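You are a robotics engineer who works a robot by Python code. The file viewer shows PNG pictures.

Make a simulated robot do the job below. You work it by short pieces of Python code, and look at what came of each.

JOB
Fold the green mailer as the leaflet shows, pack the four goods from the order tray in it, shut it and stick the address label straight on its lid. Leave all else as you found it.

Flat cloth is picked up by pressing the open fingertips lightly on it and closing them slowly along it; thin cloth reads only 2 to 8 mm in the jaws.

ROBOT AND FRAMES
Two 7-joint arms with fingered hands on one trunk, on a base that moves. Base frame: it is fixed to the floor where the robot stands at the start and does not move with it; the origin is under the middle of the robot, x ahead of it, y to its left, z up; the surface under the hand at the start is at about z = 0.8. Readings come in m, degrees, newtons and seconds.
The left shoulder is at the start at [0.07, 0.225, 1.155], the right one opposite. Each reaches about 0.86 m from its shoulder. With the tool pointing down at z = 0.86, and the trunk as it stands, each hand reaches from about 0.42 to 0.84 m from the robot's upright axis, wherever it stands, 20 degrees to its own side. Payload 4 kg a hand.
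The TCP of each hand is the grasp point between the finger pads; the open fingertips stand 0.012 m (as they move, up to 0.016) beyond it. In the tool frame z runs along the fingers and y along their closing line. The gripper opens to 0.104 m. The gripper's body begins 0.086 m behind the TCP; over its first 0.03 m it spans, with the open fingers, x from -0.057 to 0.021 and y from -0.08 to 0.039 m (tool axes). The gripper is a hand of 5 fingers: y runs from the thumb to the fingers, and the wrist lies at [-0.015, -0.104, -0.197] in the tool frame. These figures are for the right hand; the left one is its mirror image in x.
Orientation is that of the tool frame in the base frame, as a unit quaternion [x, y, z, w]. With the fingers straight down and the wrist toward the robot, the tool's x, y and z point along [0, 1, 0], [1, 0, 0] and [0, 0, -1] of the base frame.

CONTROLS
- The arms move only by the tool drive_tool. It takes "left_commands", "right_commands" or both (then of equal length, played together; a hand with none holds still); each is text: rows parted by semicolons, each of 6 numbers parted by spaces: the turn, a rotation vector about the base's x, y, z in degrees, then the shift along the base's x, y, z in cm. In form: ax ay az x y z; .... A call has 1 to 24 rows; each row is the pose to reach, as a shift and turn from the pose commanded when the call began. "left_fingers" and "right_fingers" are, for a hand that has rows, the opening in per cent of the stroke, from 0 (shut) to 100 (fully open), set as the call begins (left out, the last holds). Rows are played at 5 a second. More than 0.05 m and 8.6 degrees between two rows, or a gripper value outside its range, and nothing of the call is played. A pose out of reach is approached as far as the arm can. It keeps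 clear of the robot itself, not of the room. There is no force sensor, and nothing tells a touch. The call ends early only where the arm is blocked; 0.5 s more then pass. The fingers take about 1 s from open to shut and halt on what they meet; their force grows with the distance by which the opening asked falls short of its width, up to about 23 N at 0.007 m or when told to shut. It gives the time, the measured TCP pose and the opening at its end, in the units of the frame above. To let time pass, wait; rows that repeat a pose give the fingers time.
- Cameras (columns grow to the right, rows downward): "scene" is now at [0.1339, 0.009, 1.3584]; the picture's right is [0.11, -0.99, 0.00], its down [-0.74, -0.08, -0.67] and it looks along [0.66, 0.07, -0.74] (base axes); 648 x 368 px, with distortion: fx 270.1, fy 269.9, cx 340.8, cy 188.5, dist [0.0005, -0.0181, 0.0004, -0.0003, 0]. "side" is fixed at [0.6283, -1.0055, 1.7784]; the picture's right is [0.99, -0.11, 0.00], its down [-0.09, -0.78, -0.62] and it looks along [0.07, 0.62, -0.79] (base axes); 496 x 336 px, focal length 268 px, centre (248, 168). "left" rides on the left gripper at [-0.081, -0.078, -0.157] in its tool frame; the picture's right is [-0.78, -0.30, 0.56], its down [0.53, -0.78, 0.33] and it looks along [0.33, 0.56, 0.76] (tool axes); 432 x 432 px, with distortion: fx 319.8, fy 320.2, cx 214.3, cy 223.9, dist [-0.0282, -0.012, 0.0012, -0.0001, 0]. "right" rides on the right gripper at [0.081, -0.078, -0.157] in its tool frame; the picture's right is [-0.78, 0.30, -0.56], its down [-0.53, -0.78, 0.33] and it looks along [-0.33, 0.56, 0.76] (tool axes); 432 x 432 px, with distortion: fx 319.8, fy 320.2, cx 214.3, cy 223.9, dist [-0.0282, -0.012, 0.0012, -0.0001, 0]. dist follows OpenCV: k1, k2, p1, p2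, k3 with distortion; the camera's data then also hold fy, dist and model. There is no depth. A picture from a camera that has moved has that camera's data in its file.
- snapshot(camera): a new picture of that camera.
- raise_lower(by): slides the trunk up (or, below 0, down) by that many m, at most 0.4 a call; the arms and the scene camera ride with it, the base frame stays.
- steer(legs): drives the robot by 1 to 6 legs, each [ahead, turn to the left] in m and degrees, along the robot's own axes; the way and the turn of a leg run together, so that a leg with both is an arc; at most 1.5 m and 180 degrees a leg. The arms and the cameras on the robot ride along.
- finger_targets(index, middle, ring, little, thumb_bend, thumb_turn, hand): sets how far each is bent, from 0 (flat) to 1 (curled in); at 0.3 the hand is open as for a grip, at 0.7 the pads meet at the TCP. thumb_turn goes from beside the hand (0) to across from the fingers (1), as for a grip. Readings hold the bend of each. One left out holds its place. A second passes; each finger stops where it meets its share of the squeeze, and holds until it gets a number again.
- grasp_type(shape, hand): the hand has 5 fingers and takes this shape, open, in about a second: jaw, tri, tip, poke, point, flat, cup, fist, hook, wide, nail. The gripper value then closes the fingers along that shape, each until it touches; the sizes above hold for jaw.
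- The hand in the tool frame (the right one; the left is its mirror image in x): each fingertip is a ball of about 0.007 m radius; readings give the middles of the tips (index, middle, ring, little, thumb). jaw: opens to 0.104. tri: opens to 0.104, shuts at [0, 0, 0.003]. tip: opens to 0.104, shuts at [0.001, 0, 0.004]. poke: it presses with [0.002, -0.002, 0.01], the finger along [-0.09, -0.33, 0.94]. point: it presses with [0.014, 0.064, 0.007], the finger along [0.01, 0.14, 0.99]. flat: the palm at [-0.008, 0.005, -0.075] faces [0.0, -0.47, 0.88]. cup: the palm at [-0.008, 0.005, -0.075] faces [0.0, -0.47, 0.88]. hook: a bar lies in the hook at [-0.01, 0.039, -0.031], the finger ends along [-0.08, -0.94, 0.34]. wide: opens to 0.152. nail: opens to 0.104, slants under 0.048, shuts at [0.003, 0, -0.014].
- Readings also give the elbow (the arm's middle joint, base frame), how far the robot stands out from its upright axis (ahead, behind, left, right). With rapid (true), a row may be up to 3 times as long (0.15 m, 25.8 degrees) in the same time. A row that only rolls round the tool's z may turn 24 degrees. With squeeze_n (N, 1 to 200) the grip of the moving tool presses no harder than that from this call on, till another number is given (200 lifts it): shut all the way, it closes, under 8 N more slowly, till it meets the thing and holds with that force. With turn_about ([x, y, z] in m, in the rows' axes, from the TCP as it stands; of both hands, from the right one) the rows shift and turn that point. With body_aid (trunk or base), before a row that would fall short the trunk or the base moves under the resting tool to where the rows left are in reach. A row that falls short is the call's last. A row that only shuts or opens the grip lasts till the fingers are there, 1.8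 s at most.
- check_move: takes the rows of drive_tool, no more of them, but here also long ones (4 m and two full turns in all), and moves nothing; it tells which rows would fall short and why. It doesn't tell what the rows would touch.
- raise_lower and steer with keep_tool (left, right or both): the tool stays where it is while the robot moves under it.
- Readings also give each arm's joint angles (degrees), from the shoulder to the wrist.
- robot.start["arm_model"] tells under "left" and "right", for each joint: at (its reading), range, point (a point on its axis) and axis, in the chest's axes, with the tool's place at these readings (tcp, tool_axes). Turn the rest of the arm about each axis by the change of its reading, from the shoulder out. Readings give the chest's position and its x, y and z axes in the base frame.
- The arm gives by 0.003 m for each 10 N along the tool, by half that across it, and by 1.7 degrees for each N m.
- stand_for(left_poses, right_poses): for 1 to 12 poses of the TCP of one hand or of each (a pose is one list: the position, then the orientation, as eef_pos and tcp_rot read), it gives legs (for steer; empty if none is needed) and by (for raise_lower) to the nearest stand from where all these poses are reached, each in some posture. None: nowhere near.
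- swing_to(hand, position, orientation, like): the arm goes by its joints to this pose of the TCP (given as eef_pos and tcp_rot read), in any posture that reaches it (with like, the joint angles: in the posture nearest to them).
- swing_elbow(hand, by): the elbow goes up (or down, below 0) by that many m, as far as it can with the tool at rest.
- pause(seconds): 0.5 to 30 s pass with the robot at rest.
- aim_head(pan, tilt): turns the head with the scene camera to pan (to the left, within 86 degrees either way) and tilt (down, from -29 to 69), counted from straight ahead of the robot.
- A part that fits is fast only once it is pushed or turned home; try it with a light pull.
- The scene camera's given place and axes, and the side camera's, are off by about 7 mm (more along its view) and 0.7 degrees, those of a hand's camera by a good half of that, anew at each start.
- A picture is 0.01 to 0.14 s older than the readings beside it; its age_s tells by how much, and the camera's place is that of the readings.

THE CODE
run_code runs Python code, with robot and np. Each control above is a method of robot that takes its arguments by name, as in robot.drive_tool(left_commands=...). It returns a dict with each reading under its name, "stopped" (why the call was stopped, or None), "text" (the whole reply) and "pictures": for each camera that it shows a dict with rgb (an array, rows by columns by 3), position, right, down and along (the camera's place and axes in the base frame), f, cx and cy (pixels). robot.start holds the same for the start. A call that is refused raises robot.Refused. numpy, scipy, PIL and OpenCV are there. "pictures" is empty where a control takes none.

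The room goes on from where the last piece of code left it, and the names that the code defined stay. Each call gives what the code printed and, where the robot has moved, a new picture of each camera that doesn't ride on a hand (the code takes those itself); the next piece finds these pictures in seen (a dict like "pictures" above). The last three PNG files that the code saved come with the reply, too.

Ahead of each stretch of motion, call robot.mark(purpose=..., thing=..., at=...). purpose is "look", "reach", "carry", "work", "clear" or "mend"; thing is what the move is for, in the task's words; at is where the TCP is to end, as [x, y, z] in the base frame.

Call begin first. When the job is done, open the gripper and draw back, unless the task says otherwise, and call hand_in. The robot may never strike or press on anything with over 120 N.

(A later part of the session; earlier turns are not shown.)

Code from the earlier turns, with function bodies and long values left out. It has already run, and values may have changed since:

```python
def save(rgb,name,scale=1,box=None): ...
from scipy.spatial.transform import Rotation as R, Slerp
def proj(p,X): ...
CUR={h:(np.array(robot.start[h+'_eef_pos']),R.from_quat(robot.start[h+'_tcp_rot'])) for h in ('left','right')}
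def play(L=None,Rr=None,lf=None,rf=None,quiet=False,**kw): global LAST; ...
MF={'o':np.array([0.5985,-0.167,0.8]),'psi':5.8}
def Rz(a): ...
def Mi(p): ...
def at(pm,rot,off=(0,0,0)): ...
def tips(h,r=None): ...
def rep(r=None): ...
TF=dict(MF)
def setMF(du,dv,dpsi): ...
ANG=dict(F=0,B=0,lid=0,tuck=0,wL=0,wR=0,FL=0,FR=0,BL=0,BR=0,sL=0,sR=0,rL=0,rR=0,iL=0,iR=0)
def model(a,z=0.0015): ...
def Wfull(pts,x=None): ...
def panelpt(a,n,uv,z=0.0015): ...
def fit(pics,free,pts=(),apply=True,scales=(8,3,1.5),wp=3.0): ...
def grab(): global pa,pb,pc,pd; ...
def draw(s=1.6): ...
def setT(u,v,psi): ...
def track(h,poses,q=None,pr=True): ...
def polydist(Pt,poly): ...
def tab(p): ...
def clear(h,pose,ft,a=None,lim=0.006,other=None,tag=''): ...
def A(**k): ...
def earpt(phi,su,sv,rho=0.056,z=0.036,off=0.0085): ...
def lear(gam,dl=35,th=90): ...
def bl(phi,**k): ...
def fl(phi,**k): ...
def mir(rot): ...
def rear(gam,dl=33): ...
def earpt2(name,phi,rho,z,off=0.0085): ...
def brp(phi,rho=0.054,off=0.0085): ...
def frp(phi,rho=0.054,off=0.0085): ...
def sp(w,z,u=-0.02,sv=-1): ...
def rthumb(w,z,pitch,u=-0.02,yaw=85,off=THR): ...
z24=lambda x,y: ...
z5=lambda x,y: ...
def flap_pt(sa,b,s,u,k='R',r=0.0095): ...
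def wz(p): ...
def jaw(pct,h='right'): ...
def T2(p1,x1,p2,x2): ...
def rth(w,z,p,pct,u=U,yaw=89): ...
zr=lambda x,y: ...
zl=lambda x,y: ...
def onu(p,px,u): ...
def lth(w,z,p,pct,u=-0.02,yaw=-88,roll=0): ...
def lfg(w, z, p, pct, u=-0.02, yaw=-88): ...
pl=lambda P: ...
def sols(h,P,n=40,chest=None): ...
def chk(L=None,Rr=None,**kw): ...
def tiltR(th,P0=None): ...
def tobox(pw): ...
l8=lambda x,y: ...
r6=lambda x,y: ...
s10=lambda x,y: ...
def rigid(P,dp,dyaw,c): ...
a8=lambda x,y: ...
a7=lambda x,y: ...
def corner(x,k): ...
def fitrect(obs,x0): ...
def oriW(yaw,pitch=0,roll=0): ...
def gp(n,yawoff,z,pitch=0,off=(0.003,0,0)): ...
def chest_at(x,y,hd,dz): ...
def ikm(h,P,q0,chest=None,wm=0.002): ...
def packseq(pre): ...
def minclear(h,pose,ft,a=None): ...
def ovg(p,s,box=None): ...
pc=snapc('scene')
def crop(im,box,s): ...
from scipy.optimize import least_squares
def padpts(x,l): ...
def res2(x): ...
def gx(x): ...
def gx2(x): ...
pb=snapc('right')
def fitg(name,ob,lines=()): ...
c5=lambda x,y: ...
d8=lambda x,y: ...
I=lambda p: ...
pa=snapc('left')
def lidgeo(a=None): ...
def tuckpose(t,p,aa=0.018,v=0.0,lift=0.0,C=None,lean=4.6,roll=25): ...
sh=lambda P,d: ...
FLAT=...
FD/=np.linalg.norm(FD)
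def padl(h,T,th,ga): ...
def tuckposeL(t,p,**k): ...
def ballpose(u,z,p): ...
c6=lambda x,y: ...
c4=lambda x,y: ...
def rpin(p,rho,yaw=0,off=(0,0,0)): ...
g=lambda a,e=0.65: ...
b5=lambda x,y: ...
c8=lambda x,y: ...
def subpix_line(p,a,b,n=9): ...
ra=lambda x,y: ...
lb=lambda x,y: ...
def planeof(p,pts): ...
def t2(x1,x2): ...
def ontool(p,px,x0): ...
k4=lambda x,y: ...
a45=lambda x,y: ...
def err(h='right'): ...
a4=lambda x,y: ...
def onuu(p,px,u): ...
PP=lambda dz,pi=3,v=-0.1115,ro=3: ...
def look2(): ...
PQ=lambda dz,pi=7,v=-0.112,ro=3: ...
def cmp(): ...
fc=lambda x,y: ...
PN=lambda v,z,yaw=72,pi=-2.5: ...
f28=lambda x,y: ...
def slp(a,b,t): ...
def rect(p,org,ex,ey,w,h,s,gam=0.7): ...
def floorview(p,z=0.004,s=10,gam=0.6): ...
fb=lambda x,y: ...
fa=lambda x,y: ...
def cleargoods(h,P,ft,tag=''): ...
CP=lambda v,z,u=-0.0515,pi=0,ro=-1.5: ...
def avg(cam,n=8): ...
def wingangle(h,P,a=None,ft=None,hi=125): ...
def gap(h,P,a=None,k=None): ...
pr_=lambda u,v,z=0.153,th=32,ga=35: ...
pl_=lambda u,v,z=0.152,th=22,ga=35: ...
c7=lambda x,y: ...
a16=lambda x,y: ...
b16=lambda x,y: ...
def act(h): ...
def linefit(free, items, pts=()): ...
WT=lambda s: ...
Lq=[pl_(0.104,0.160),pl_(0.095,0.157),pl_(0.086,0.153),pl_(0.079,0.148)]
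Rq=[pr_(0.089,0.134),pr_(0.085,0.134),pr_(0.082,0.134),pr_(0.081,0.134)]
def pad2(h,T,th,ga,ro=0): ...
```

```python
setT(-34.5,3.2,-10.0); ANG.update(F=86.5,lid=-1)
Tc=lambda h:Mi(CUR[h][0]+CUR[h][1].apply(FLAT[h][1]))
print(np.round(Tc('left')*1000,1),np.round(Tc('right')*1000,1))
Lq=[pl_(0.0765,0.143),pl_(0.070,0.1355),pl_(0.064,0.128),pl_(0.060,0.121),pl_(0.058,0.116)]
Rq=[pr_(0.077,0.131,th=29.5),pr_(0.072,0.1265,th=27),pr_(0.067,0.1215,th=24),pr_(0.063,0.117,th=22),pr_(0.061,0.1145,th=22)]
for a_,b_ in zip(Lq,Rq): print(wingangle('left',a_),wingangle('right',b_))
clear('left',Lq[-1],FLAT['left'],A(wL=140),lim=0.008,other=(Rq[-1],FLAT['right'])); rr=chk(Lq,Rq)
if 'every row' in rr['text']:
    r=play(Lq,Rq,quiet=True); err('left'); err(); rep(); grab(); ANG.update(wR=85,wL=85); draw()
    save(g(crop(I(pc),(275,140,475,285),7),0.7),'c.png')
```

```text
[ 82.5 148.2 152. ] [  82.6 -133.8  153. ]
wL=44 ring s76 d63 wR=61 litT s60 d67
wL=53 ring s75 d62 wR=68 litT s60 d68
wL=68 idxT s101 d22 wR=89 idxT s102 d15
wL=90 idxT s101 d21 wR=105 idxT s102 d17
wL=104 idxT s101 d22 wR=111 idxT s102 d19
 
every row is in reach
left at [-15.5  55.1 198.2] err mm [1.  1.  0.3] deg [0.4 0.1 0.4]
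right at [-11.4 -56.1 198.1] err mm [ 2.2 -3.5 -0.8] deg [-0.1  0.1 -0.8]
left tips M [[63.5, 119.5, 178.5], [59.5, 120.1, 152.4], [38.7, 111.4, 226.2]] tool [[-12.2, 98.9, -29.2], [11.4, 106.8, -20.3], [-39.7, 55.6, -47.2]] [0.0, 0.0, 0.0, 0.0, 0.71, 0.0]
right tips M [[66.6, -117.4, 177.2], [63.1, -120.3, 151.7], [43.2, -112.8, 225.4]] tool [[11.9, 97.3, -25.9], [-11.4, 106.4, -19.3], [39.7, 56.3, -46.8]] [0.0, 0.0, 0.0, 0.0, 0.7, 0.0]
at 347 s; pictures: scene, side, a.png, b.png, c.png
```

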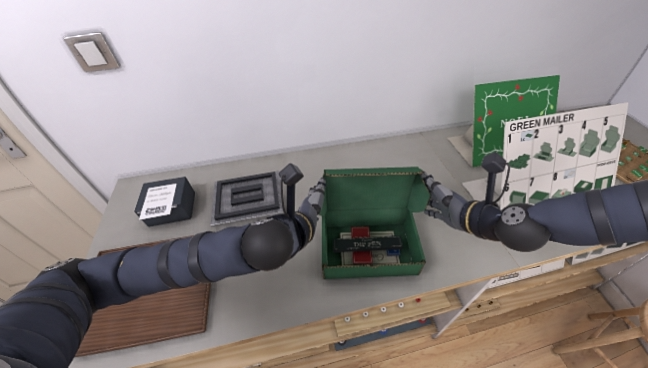

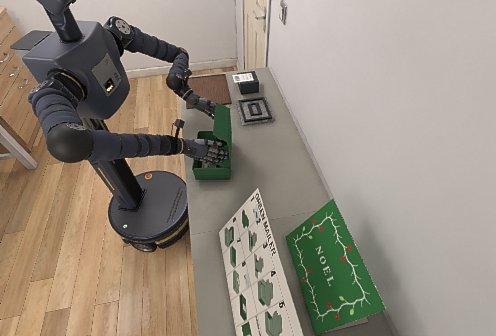

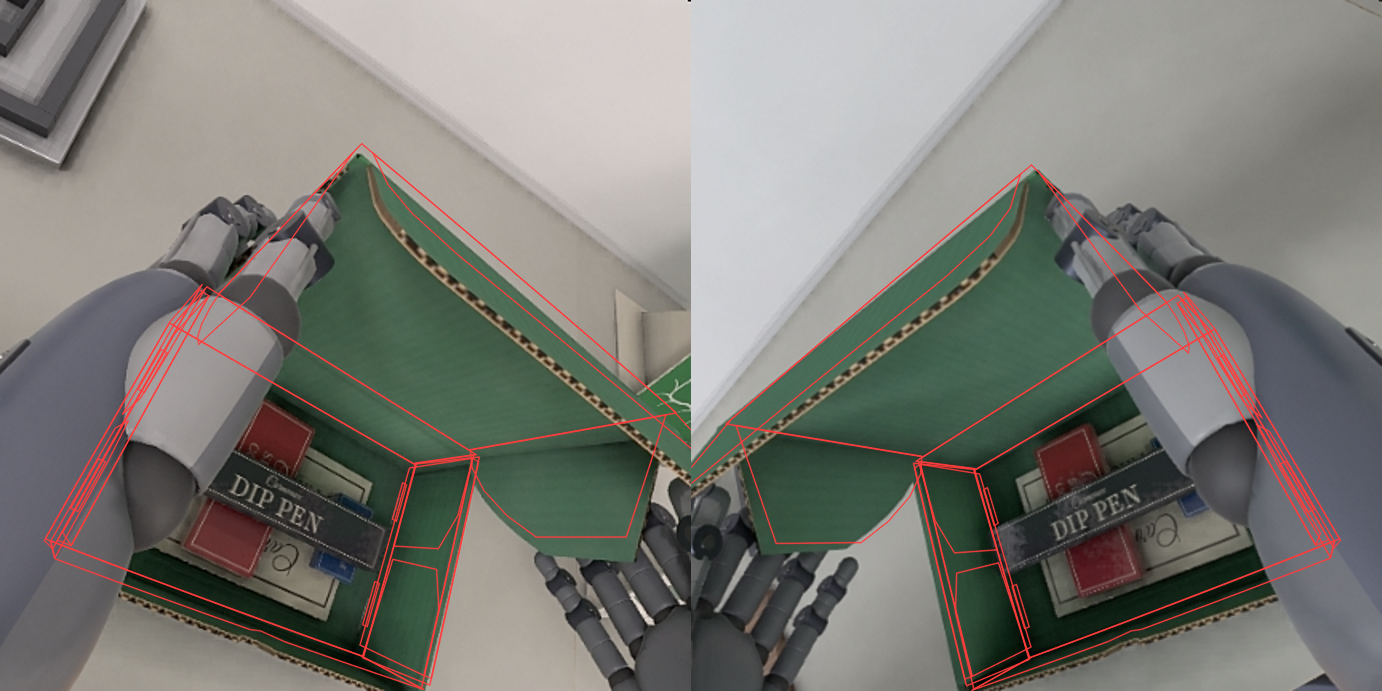

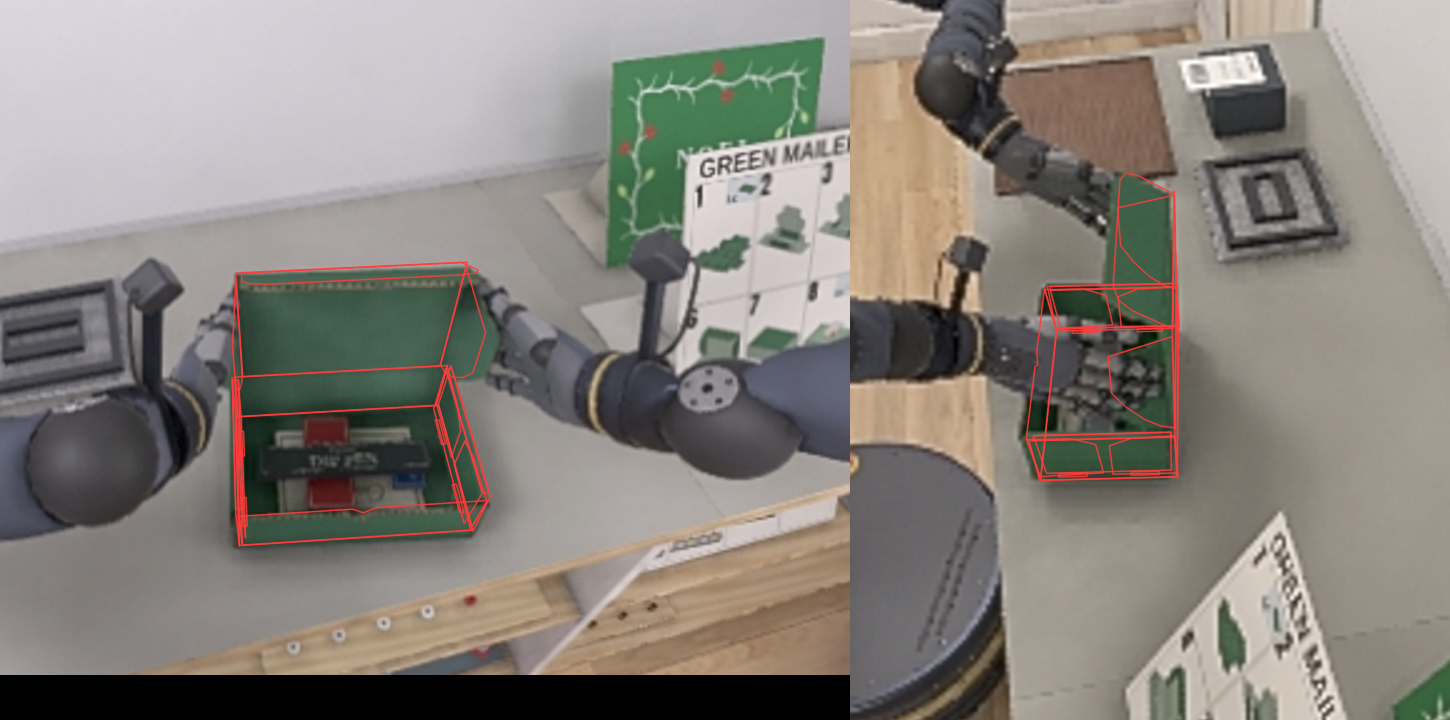

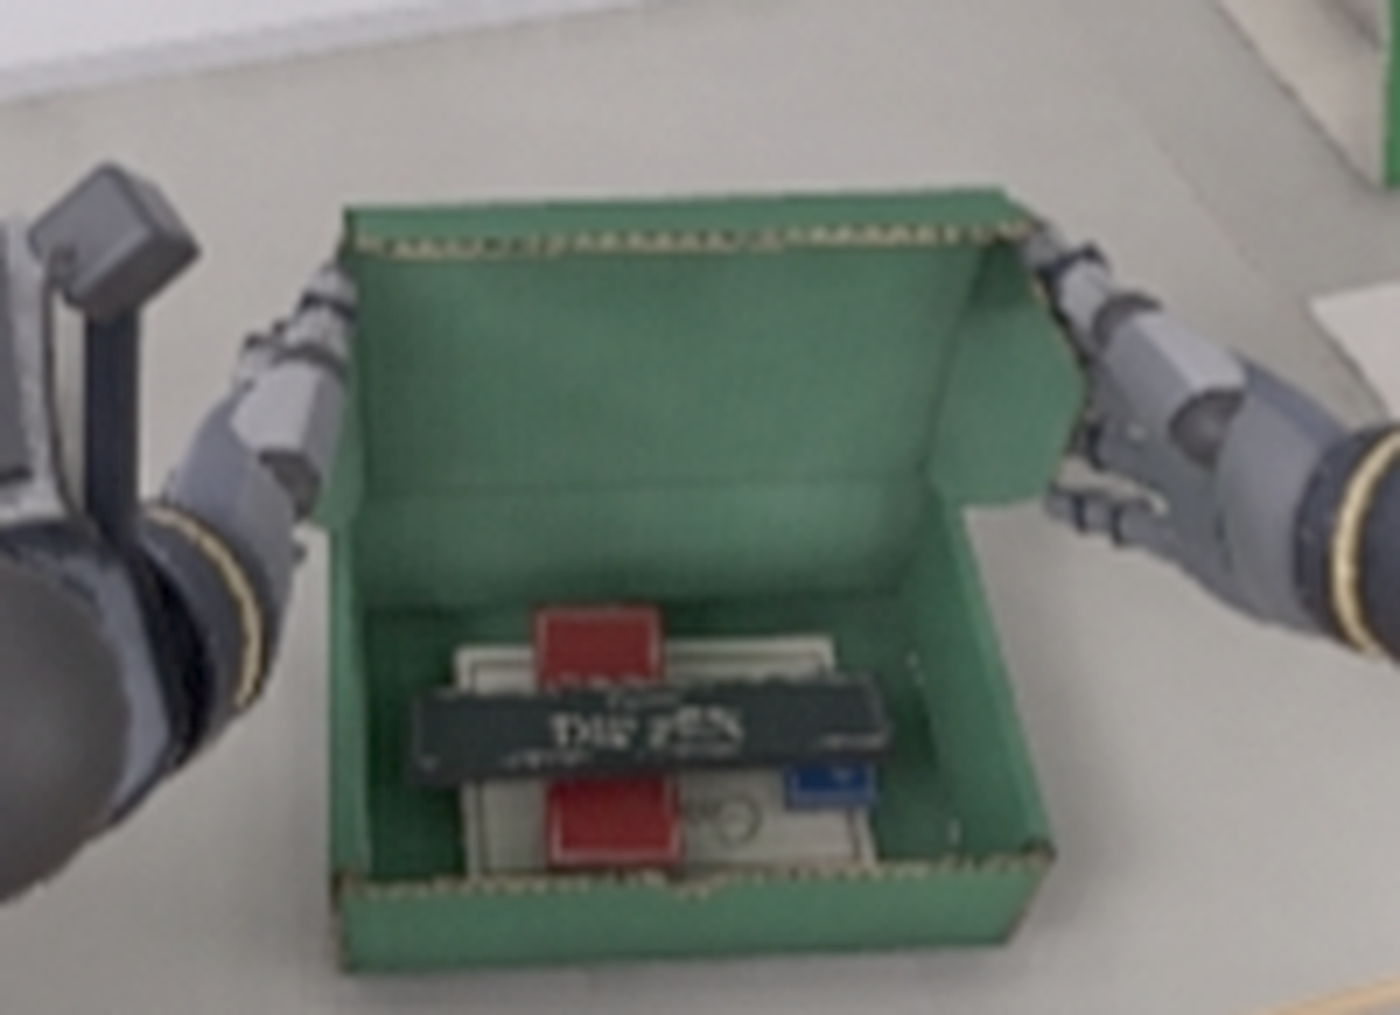

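```python
ANG.update(wL=72,wR=70,lid=0,B=89.5)
PT=[(pa,'wR',(.271,-.1715),a16(636,562)),(pa,'wR',(.2155,-.1715),a16(530,553)),(pa,'lid',(.2995,.1075),a16(358,156)),
    (pb,'wL',(.271,.1715),b16(765,554)),(pb,'wL',(.2155,.1715),b16(853,547)),(pb,'lid',(.2995,-.1075),b16(1036,172)),
    (pa,'sR',(.078,-.192),a16(477,462)),(pb,'sL',(.078,.192),b16(915,463)),
    (pc,'wR',(.271,-.1715),c7(1088,388)),(pc,'base',(-.078,.1185,0),c7(340,970)),(pc,'base',(-.078,-.1185,0),c7(1005,943)),(pc,'F',(-.15,-.1155),c7(1048,852)),(pc,'F',(-.15,.1155),c7(340,885))]
linefit(['u','v','psi','lid','wL','wR','F'],[(pa,'F',(-.15,.1155),(-.15,-.1155),[a16(125,597),a16(230,640),a16(330,668)]),(pb,'F',(-.15,.1155),(-.15,-.1155),[b16(1030,680),b16(1180,637),b16(1270,603)])],PT)
draw(); print(gap('right',act('right')),gap('left',act('left'))); t=Rz(-TF['psi']).apply(MF['o']-TF['o']); print(np.round(t*1000,1),MF['psi']-TF['psi'])
print(np.round(tips('left')*1000).tolist(),np.round(tips('right')*1000).tolist(),np.round(np.array(lidgeo())*1000,1))
```

```text
{'u': -3.2, 'v': 0.5, 'psi': -1.2, 'lid': -0.3, 'wL': 75.2, 'wR': 78.2, 'F': 83.0} [-0.5  1.9 -3.4 -0.2  3.2  0.4 -3.7 -3.6  6.2 -0.8  1.2 -1.7  1.1 -0.2 -1.   1.6  3.1  3.9  0.9  1.3 -0.5 -0.  -2.1  0.6  1.4  0.6  0.2  0.1  0.4  2.6  1.2
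  2.4]
{np.str_('idx'): np.float64(-0.4), np.str_('idxT'): np.float64(-4.5), np.str_('midT'): np.float64(0.3), np.str_('litT'): np.float64(-1.4)} {np.str_('idx'): np.float64(-3.5), np.str_('idxT'): np.float64(-6.9), np.str_('midT'): np.float64(-2.3), np.str_('ringT'): np.float64(-2.1)}
[-37.5   4.3   0. ] -11.182892996141561
[[64.0, 120.0, 179.0], [60.0, 121.0, 152.0], [41.0, 126.0, 139.0], [8.0, 131.0, 137.0], [40.0, 112.0, 226.0]] [[72.0, -116.0, 177.0], [69.0, -119.0, 152.0], [49.0, -124.0, 140.0], [18.0, -132.0, 135.0], [49.0, -112.0, 225.0]] [[ 77.6  75. ]
 [ 79.7 224. ]]
at 347 s; pictures: a.png, b.png
```

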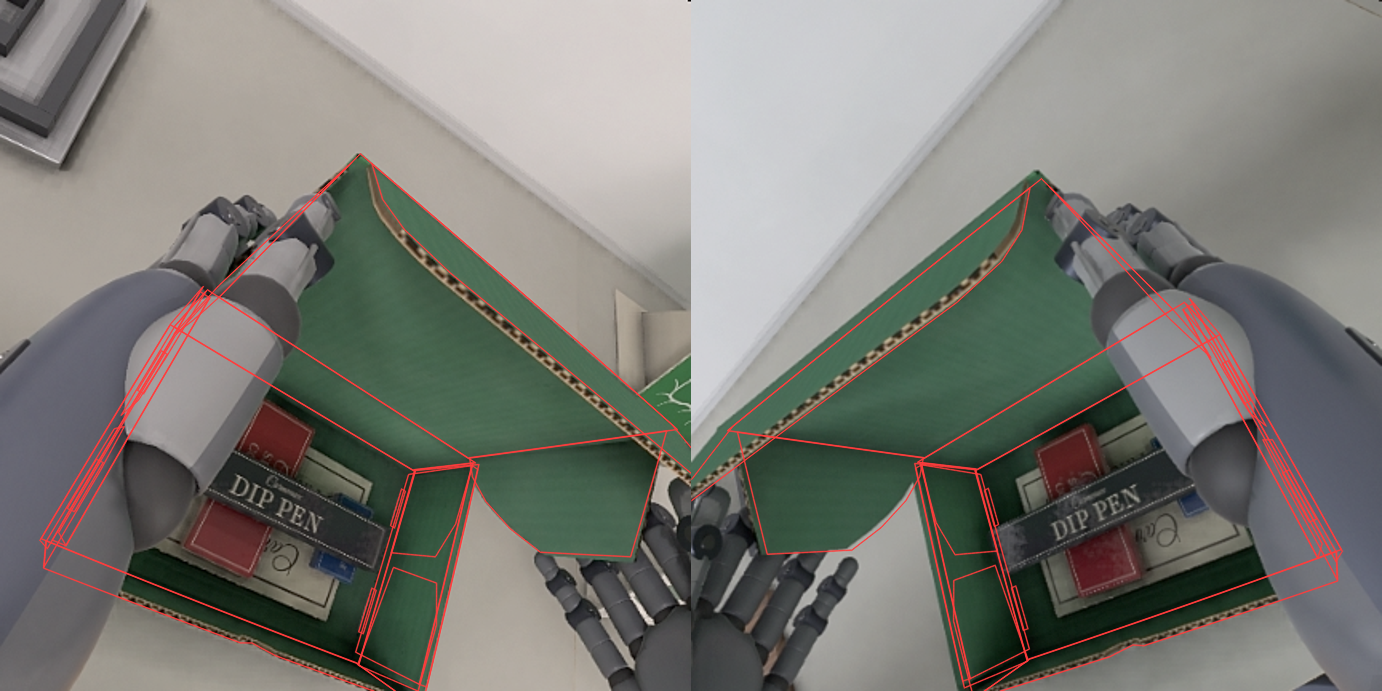

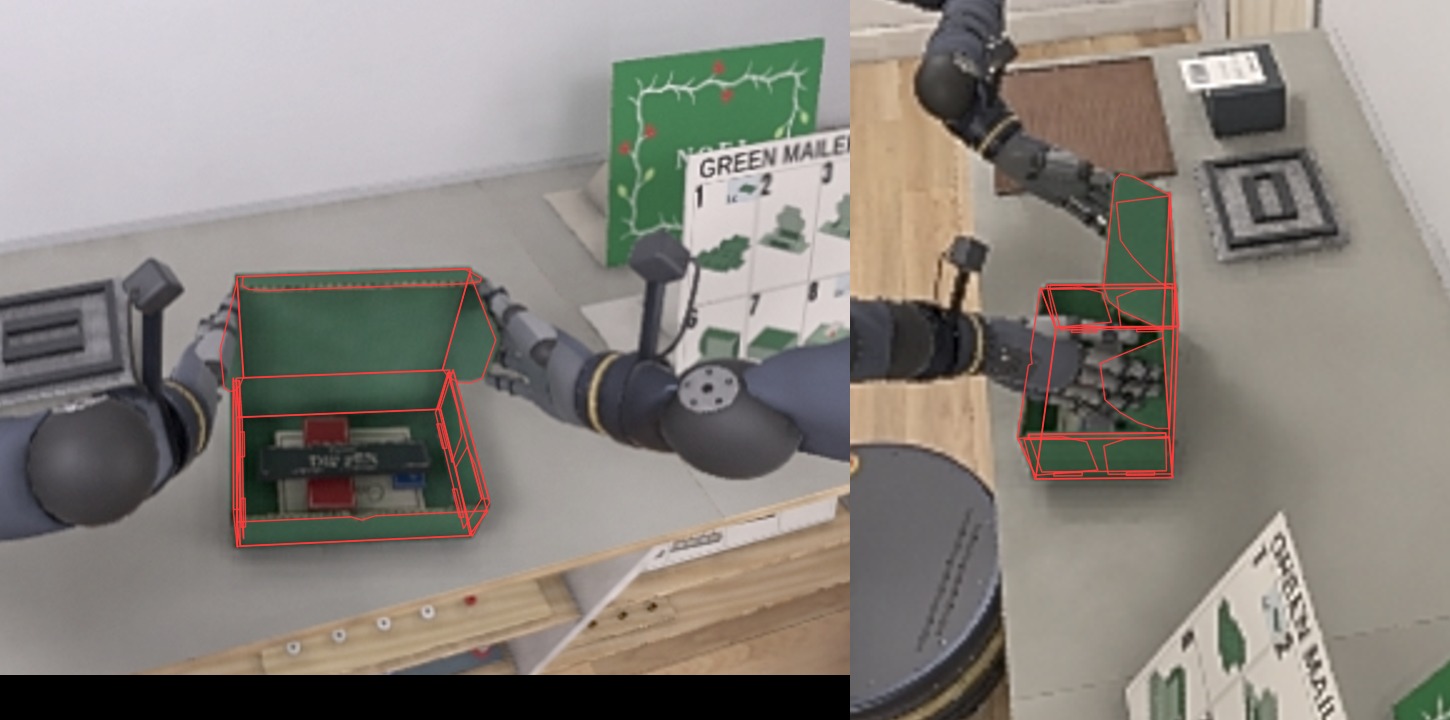

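```python
setT(-38.5,4.3,-10.5); ANG.update(F=85.5); print(np.round(Tc('left')*1000,1),np.round(Tc('right')*1000,1))
st=[((0.064,0.126,0.152),22,0),((0.069,0.139,0.152),22,0),((0.074,0.152,0.153),23,2),((0.072,0.166,0.160),26.5,8),((0.066,0.168,0.168),30,14)]
Lq=[pad2('left',T,th,35,ro) for T,th,ro in st]; Rq=[pad2('right',(T[0]+0.002*(i<3),T[1]-0.002,T[2]),th,35,ro) for i,(T,th,ro) in enumerate(st)]
for a_,b_ in zip(Lq,Rq): print(wingangle('left',a_),wingangle('right',b_))
def lidpt(al,s,d,H=(0.0776,0.075)): al=np.radians(al); return H[0]-s*np.cos(al)-d*np.sin(al),H[1]+s*np.sin(al)-d*np.cos(al)
fut=[(lidpt(al,0.093,0.038)[0],0.112,lidpt(al,0.093,0.038)[1]) for al in (90,70,55,38)]
rr=chk(Lq+[pad2('left',T,30,35,14) for T in fut],Rq+[pad2('right',T,30,35,14) for T in fut]); q=track('left',Lq[-1:]+[pad2('left',T,30,35,14) for T in fut])
for al,T in zip((90,70,55,38),fut):
    a=A(wL=97,wR=97,B=90,lid=90-al); clear('left',pad2('left',T,30,35,14),FLAT['left'],a,lim=0.008,other=(pad2('right',T,30,35,14),FLAT['right']),tag=str(al))
```

```text
[ 61.1 116.1 152. ] [  66.1 -114.3  153. ]
wL=71 idxT s101 d18 wR=76 idxT s101 d16
wL=50 ring s76 d64 wR=60 litT s60 d71
wL=37 ring s71 d63 wR=38 ring s77 d68
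wL=29 ringT s72 d68 wR=30 ringT s72 d66
wL=29 ringT s81 d72 wR=32 ringT s81 d70
every row is in reach
[ 38  58 -59 135  22 -52 158] e0.000 elbow [-0.22  0.57  0.3 ] wrist [-0.136  0.269  0.325]
[ 38  46 -62 136  14 -64 161] e0.000 elbow [-0.2   0.51  0.26] wrist [-0.162  0.213  0.325]
[ 33  45 -65 139   7 -65 163] e0.000 elbow [-0.21  0.52  0.24] wrist [-0.192  0.213  0.307]
[ 29  45 -67 139   1 -64 164] e0.000 elbow [-0.23  0.52  0.23] wrist [-0.209  0.213  0.287]
[ 24  45 -69 137  -6 -61 165] e0.000 elbow [-0.24  0.52  0.22] wrist [-0.221  0.213  0.259]
90 wL/idx 6; wL/idxT -1; wL/mid 7; wL/midT 1; wL/ringT 7
70 wL/idx 5; wL/idxT -2; wL/mid 6; wL/midT 1; wL/ringT 7
55 wL/idx 4; wL/idxT -2; wL/mid 6; wL/midT 1; wL/ringT 7
38 lid/idxT 7; wL/idx 3; wL/idxT -3; wL/mid 6; wL/midT 1; wL/ringT 7; sL/ringT 7; sL/litT 6; rL/ringT 7; rL/litT 6; iL/ringT 8; iL/litT 7
at 347 s; pictures: scene, side
```

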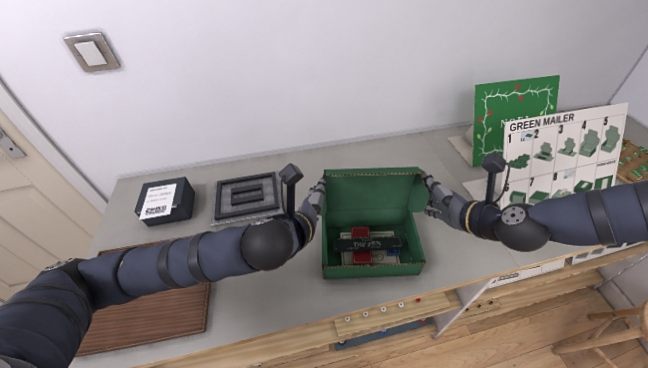

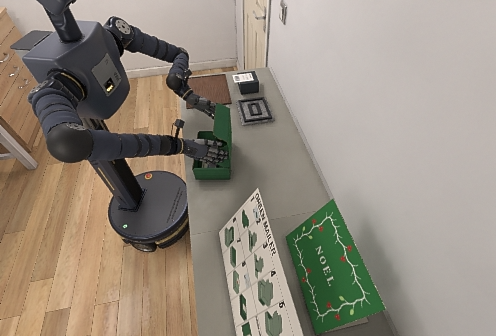

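```python
r=play(Lq,Rq,quiet=True); err('left'); err(); rep(); grab(); ANG.update(wR=40,wL=40,B=88.5); draw()
save(g(crop(I(pc),(275,140,475,285),7),0.7),'c.png')
```

```text
left at [ -3.1 114.3 231.1] err mm [ 0.6 -1.5  0.6] deg [-0.2 -0.   0.2]
right at [  -2.7 -116.2  228.9] err mm [ 1.  -2.4 -1.6] deg [ 0.1 -0.  -0.1]
left tips M [[72.6, 167.5, 193.0], [68.2, 167.1, 167.8], [53.0, 174.3, 243.3]] tool [[-11.9, 96.4, -24.2], [10.7, 106.9, -18.6], [-39.7, 55.6, -47.2]] [0.0, 0.0, 0.0, 0.0, 0.71, 0.0]
right tips M [[72.4, -170.4, 191.5], [67.7, -170.3, 167.6], [54.0, -176.0, 240.8]] tool [[12.0, 95.9, -25.4], [-9.9, 105.5, -20.4], [39.7, 56.3, -46.8]] [0.0, 0.0, 0.01, 0.0, 0.7, 0.0]
at 348 s; pictures: scene, side, a.png, b.png, c.png
```

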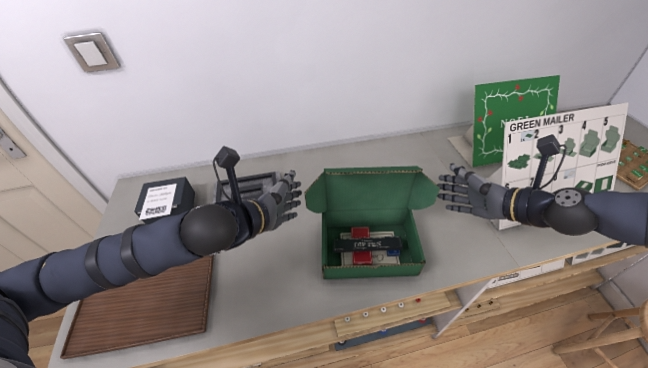

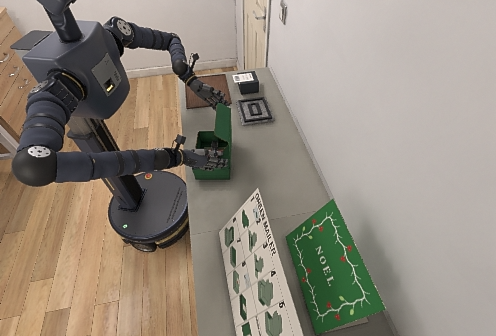

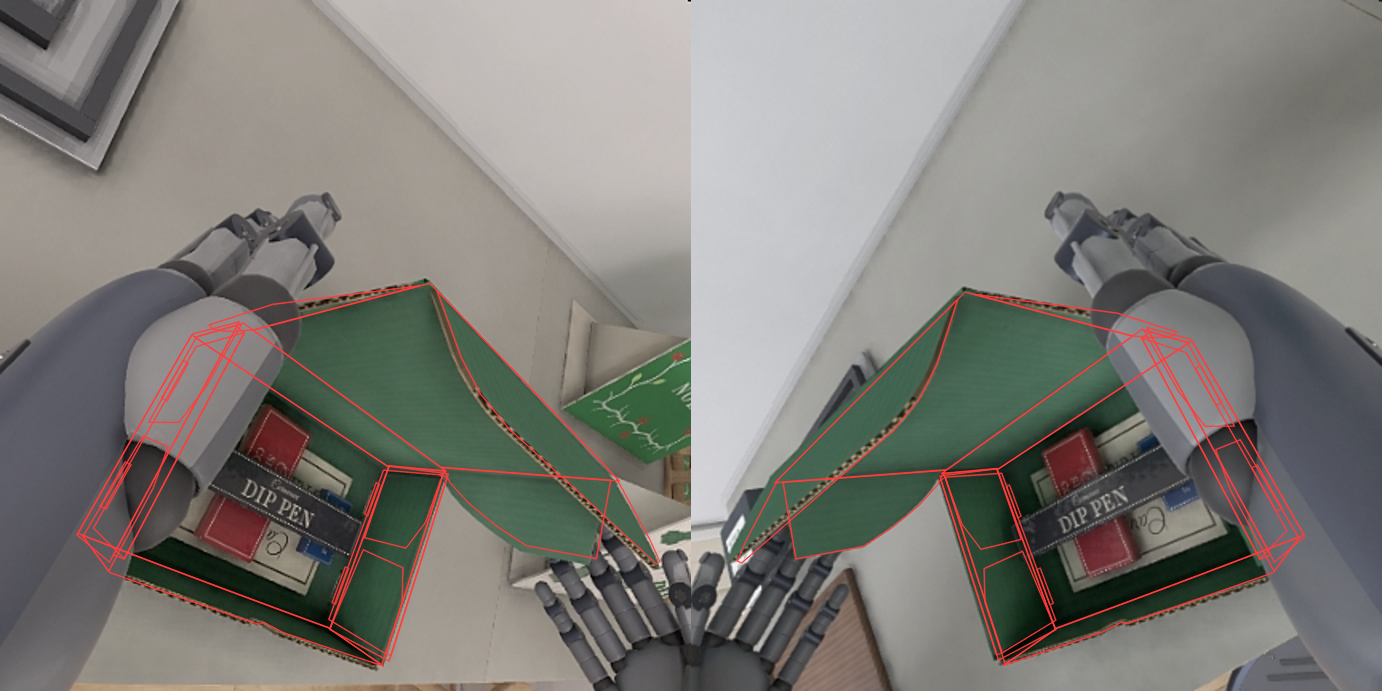

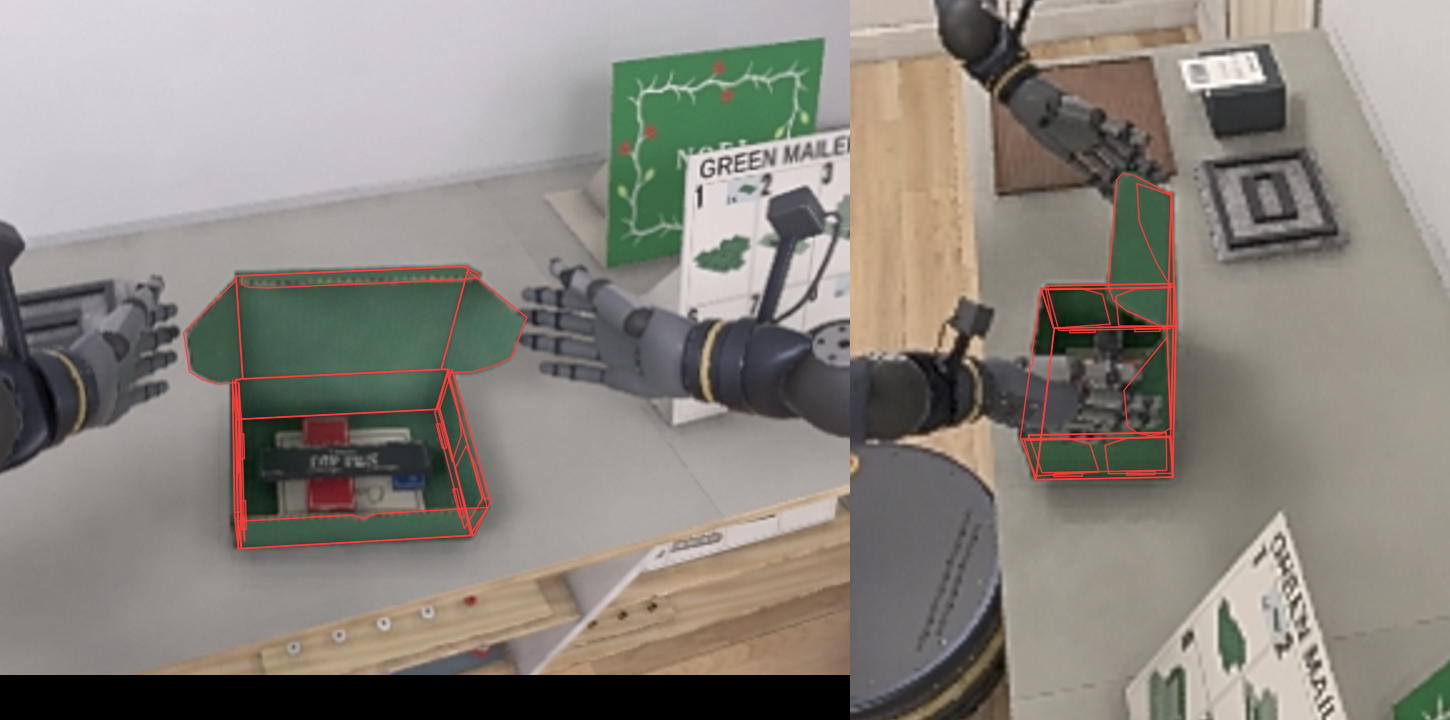

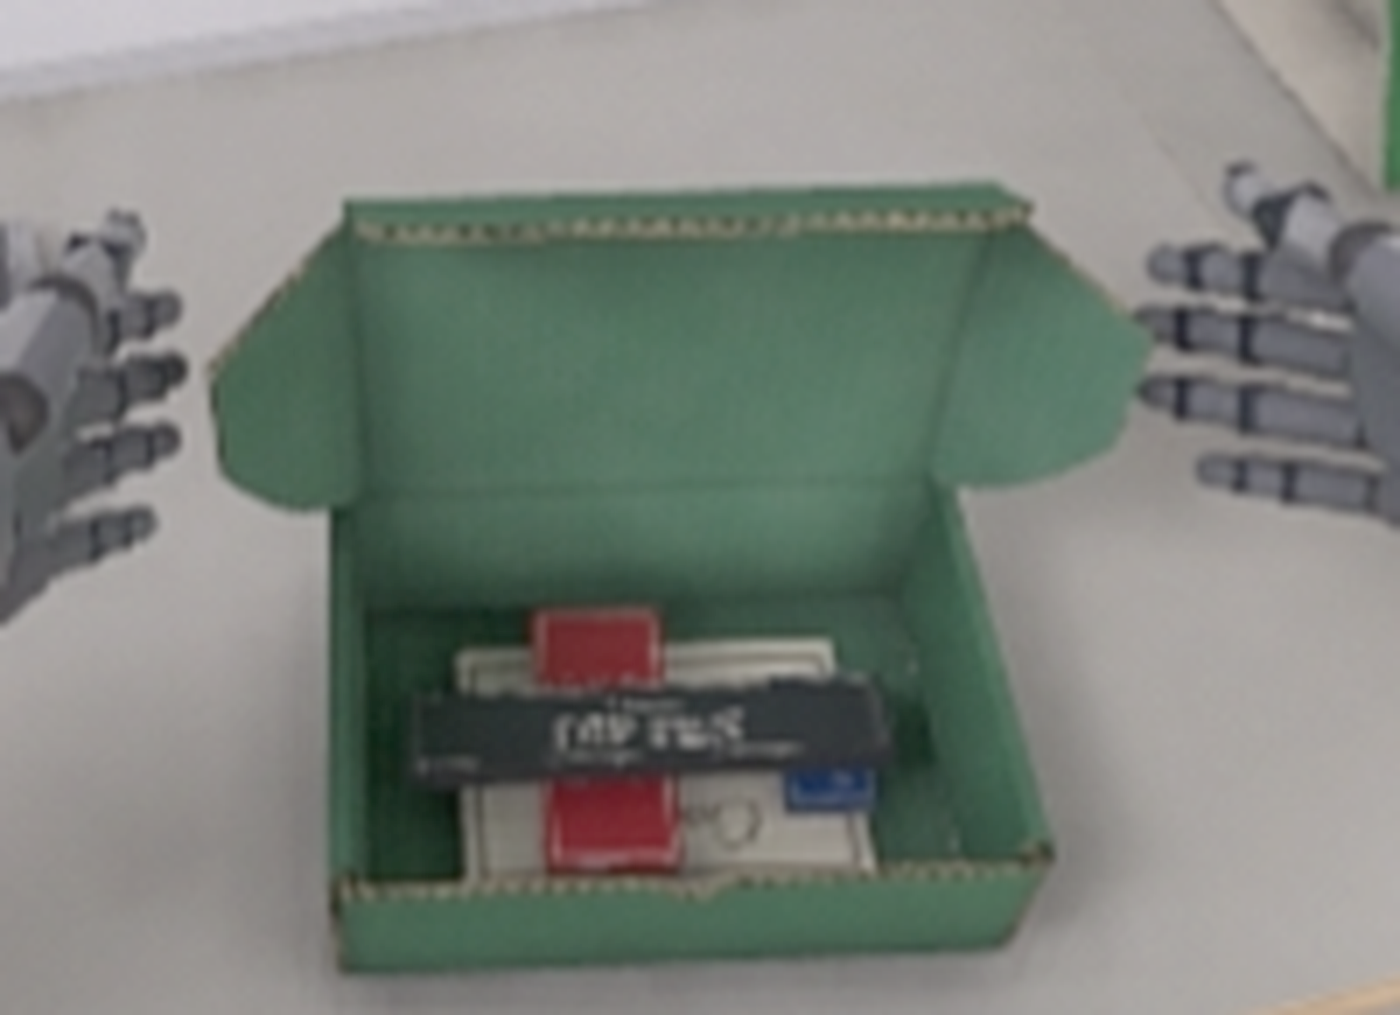

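```python
PL2=lambda u,v,z:pad2('left',(u,v+0.0012,z),30,35,17); PR2=lambda u,v,z:pad2('right',(u,v-0.002,z),30,35,17)
st=[(0.063,0.158),(0.058,0.149),(0.052,0.140),(0.047,0.130),(0.042,0.120),(0.039,0.112),(0.038,0.1065)]
Lq=[PL2(u,v,0.168) for u,v in st]; Rq=[PR2(u,v,0.1695) for u,v in st]
for a_,b_ in zip(Lq,Rq): print(wingangle('left',a_),wingangle('right',b_))
rr=chk(Lq,Rq)
if 'every row' in rr['text']:
    r=play(Lq,Rq,quiet=True); err('left'); err(); rep(); grab(); ANG.update(wR=96,wL=96,B=89.5,lid=0); draw()
    save(g(crop(I(pc),(275,140,475,285),7),0.7),'c.png')
```

```text
wL=42 ringT s80 d67 wR=45 ringT s82 d64
wL=52 ringT s80 d63 wR=54 ringT s82 d61
wL=62 ringT s80 d62 wR=64 ringT s82 d60
wL=72 ringT s80 d61 wR=75 ringT s81 d60
wL=82 ringT s80 d62 wR=87 midT s93 d41
wL=93 midT s92 d43 wR=98 idxT s118 d39
wL=101 idxT s117 d40 wR=106 idxT s118 d40
every row is in reach
left at [-28.4  55.4 233. ] err mm [ 0.4 -0.4 -0.9] deg [ 0.3 -0.1  0.3]
right at [-27.1 -56.7 236. ] err mm [ 1.7 -4.   0.6] deg [-0.3  0.3 -0.7]
left tips M [[44.8, 109.9, 191.9], [39.0, 106.2, 167.3], [25.9, 117.5, 242.4]] tool [[-11.9, 96.4, -24.2], [10.9, 105.1, -16.7], [-39.7, 55.6, -47.2]] [0.0, 0.0, 0.0, 0.0, 0.71, 0.0]
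right tips M [[44.8, -114.1, 193.6], [40.4, -113.0, 168.5], [27.5, -119.0, 244.5]] tool [[10.9, 97.2, -26.5], [-11.4, 108.2, -21.0], [39.7, 56.3, -46.8]] [0.0, 0.0, 0.0, 0.0, 0.7, 0.0]
at 350 s; pictures: scene, side, a.png, b.png, c.png
```

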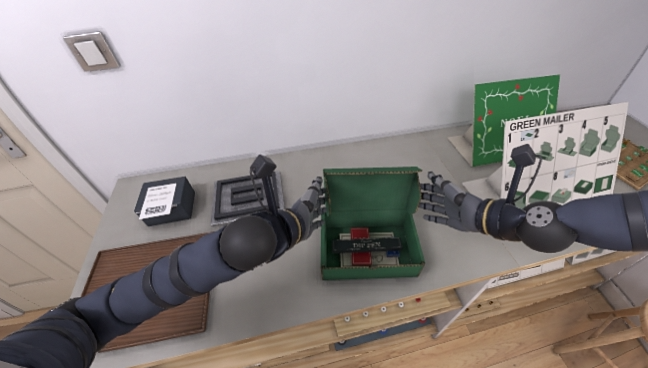

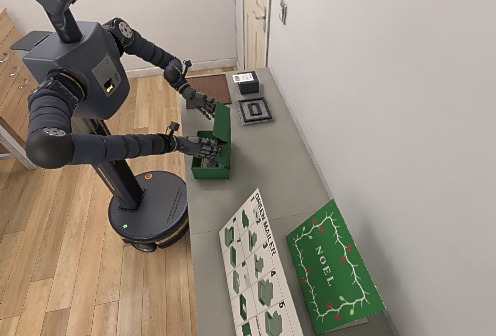

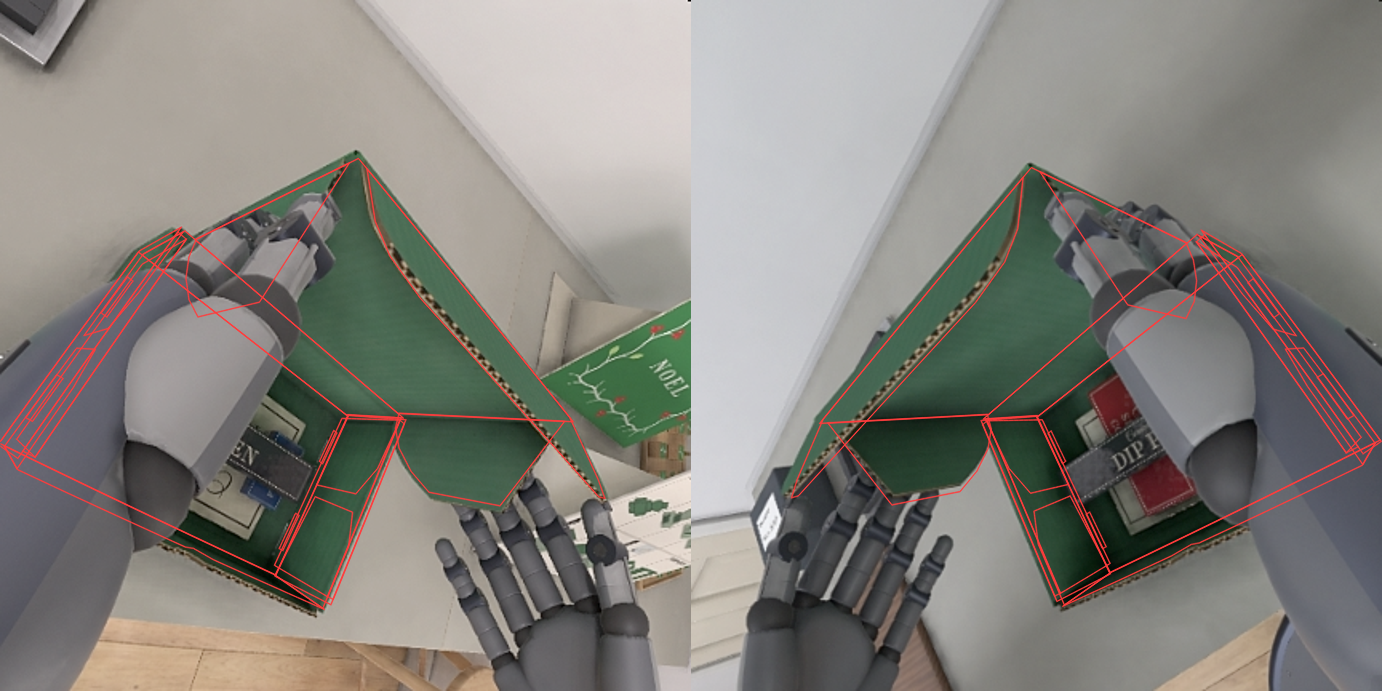

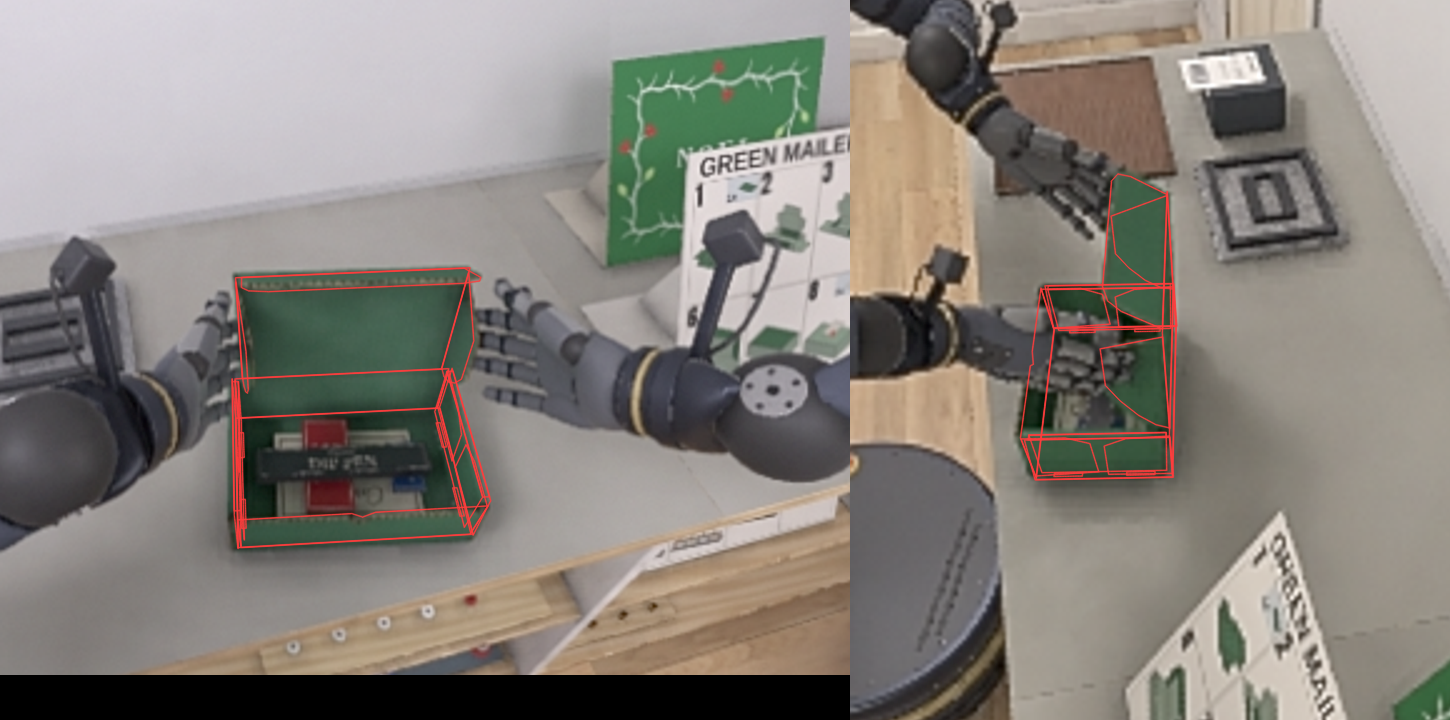

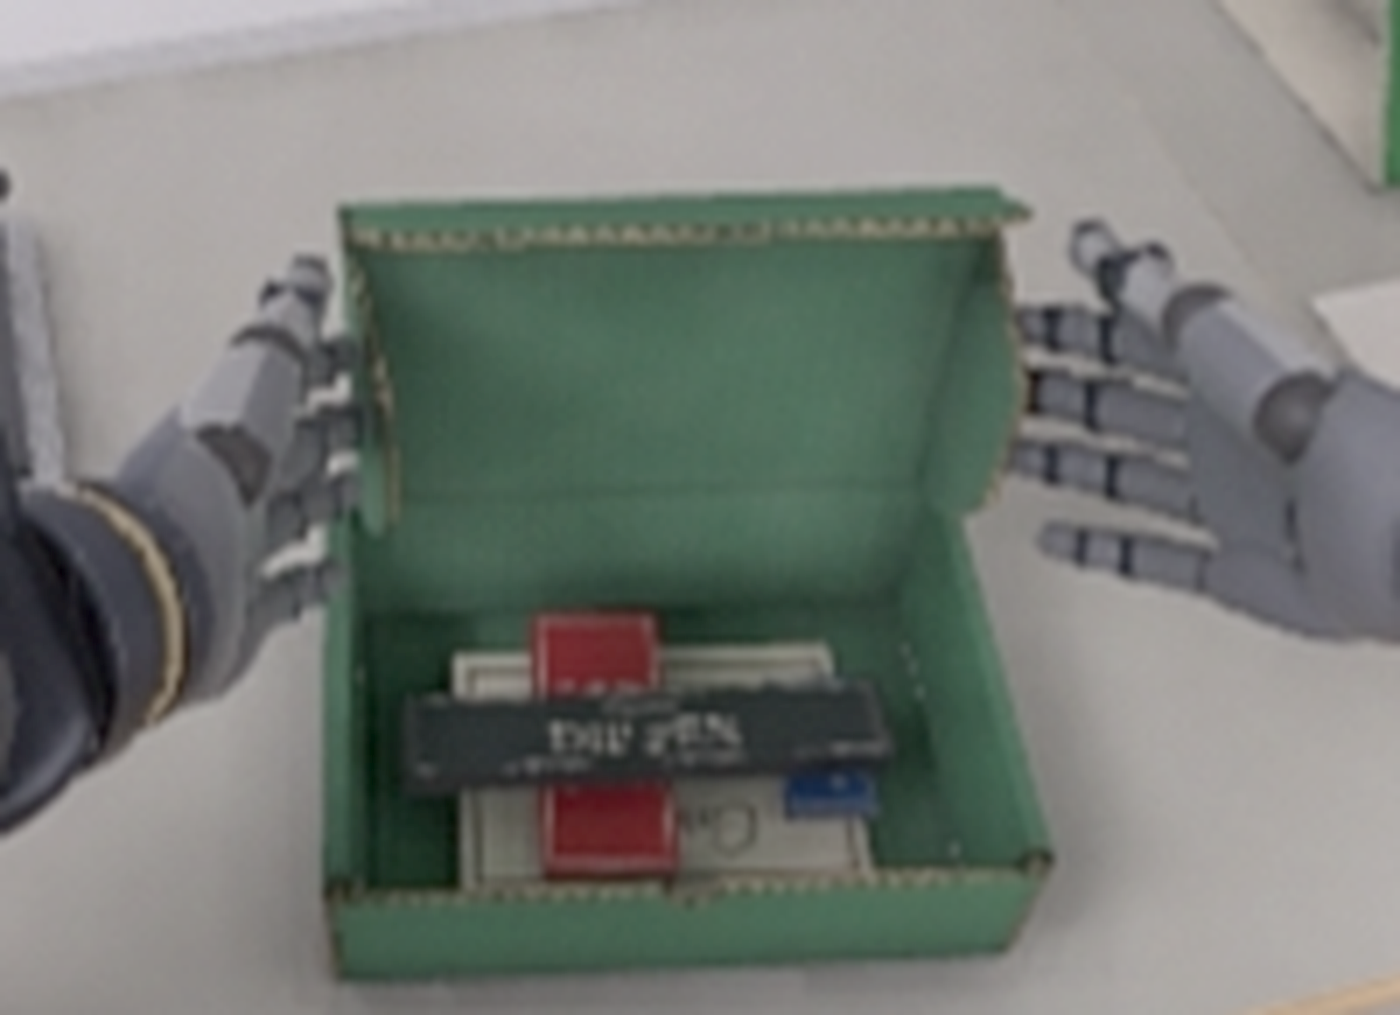

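```python
setMF(-0.002,0.001,0)
PT=[(pa,'wR',(.271,-.1715),a16(504,510)),(pa,'wR',(.2155,-.1715),a16(430,497)),(pa,'lid',(.2995,.1075),a16(356,153)),
    (pb,'wL',(.271,.1715),b16(890,496)),(pb,'lid',(.2995,-.1075),b16(1030,165)),(pc,'wL',(.2155,.1715),c7(392,505)),(pc,'wL',(.271,.1715),c7(387,400)),(pc,'wR',(.271,-.1715),c7(1025,385))]
linefit(['lid','wL','wR'],[],PT)
print(np.round(Tc('left')*1000,1),np.round(Tc('right')*1000,1),np.round(np.array(lidgeo())*1000,1))
T0={h:Tc(h) for h in ('left','right')}; H0=np.array([0.0773,0.075])
def lowered(h,beta,dr=0.0,dv=0.0):
    q=T0[h][[0,2]]-H0; q=q*(1-dr/np.linalg.norm(q)); b=np.radians(beta); q=np.array([q[0]*np.cos(b)-q[1]*np.sin(b),q[0]*np.sin(b)+q[1]*np.cos(b)])+H0
    return pad2(h,(q[0],abs(T0[h][1])+dv,q[1]),30,35,17)
bs=[(3,0.0005),(8,0.001),(14,0.001),(20,0.001),(25,0.001)]
Lq=[lowered('left',*b) for b in bs]; Rq=[lowered('right',*b) for b in bs]
rr=chk(Lq,Rq)
if 'every row' in rr['text']:
    robot.mark(purpose='work',thing='lid of the mailer, with its wings',at=lowered('right',52)[0].tolist())
    r=play(Lq,Rq,quiet=True); err('left'); err(); rep(); grab(); ANG.update(B=90.5,lid=23); draw()
    save(g(crop(I(pc),(275,140,475,295),7),0.7),'c.png')
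```

```text
{'lid': -1.5, 'wL': 101.9, 'wR': 91.6} [ 0.7 -1.8  1.9 -1.   1.3  0.1  1.6  1.2 -1.4  0.7  0.6  2.9  0.6  2.1 -0.1  0.5]
[ 40.  106.7 168. ] [  40.  -105.5  169.5] [[ 77.6  75. ]
 [ 82.7 223.9]]
every row is in reach
left at [-62.5  55.1 209.6] err mm [-0.6  0.2  0.9] deg [ 0.  -0.2  0.1]
right at [-60.9 -56.6 209.9] err mm [ 1.6 -3.  -0.2] deg [-0.1  0.2 -0.3]
left tips M [[10.0, 108.8, 168.8], [4.9, 107.6, 144.3], [-7.9, 117.0, 218.8]] tool [[-11.7, 95.3, -24.3], [10.7, 105.3, -19.1], [-39.7, 55.6, -47.2]] [0.0, 0.01, 0.0, 0.0, 0.71, 0.0]
right tips M [[12.1, -112.0, 168.6], [6.6, -109.2, 144.3], [-5.8, -118.5, 218.3]] tool [[12.1, 96.5, -25.3], [-10.2, 105.7, -18.7], [39.7, 56.3, -46.8]] [0.01, 0.0, 0.02, 0.0, 0.7, 0.0]
at 353 s; pictures: scene, side, a.png, b.png, c.png
```

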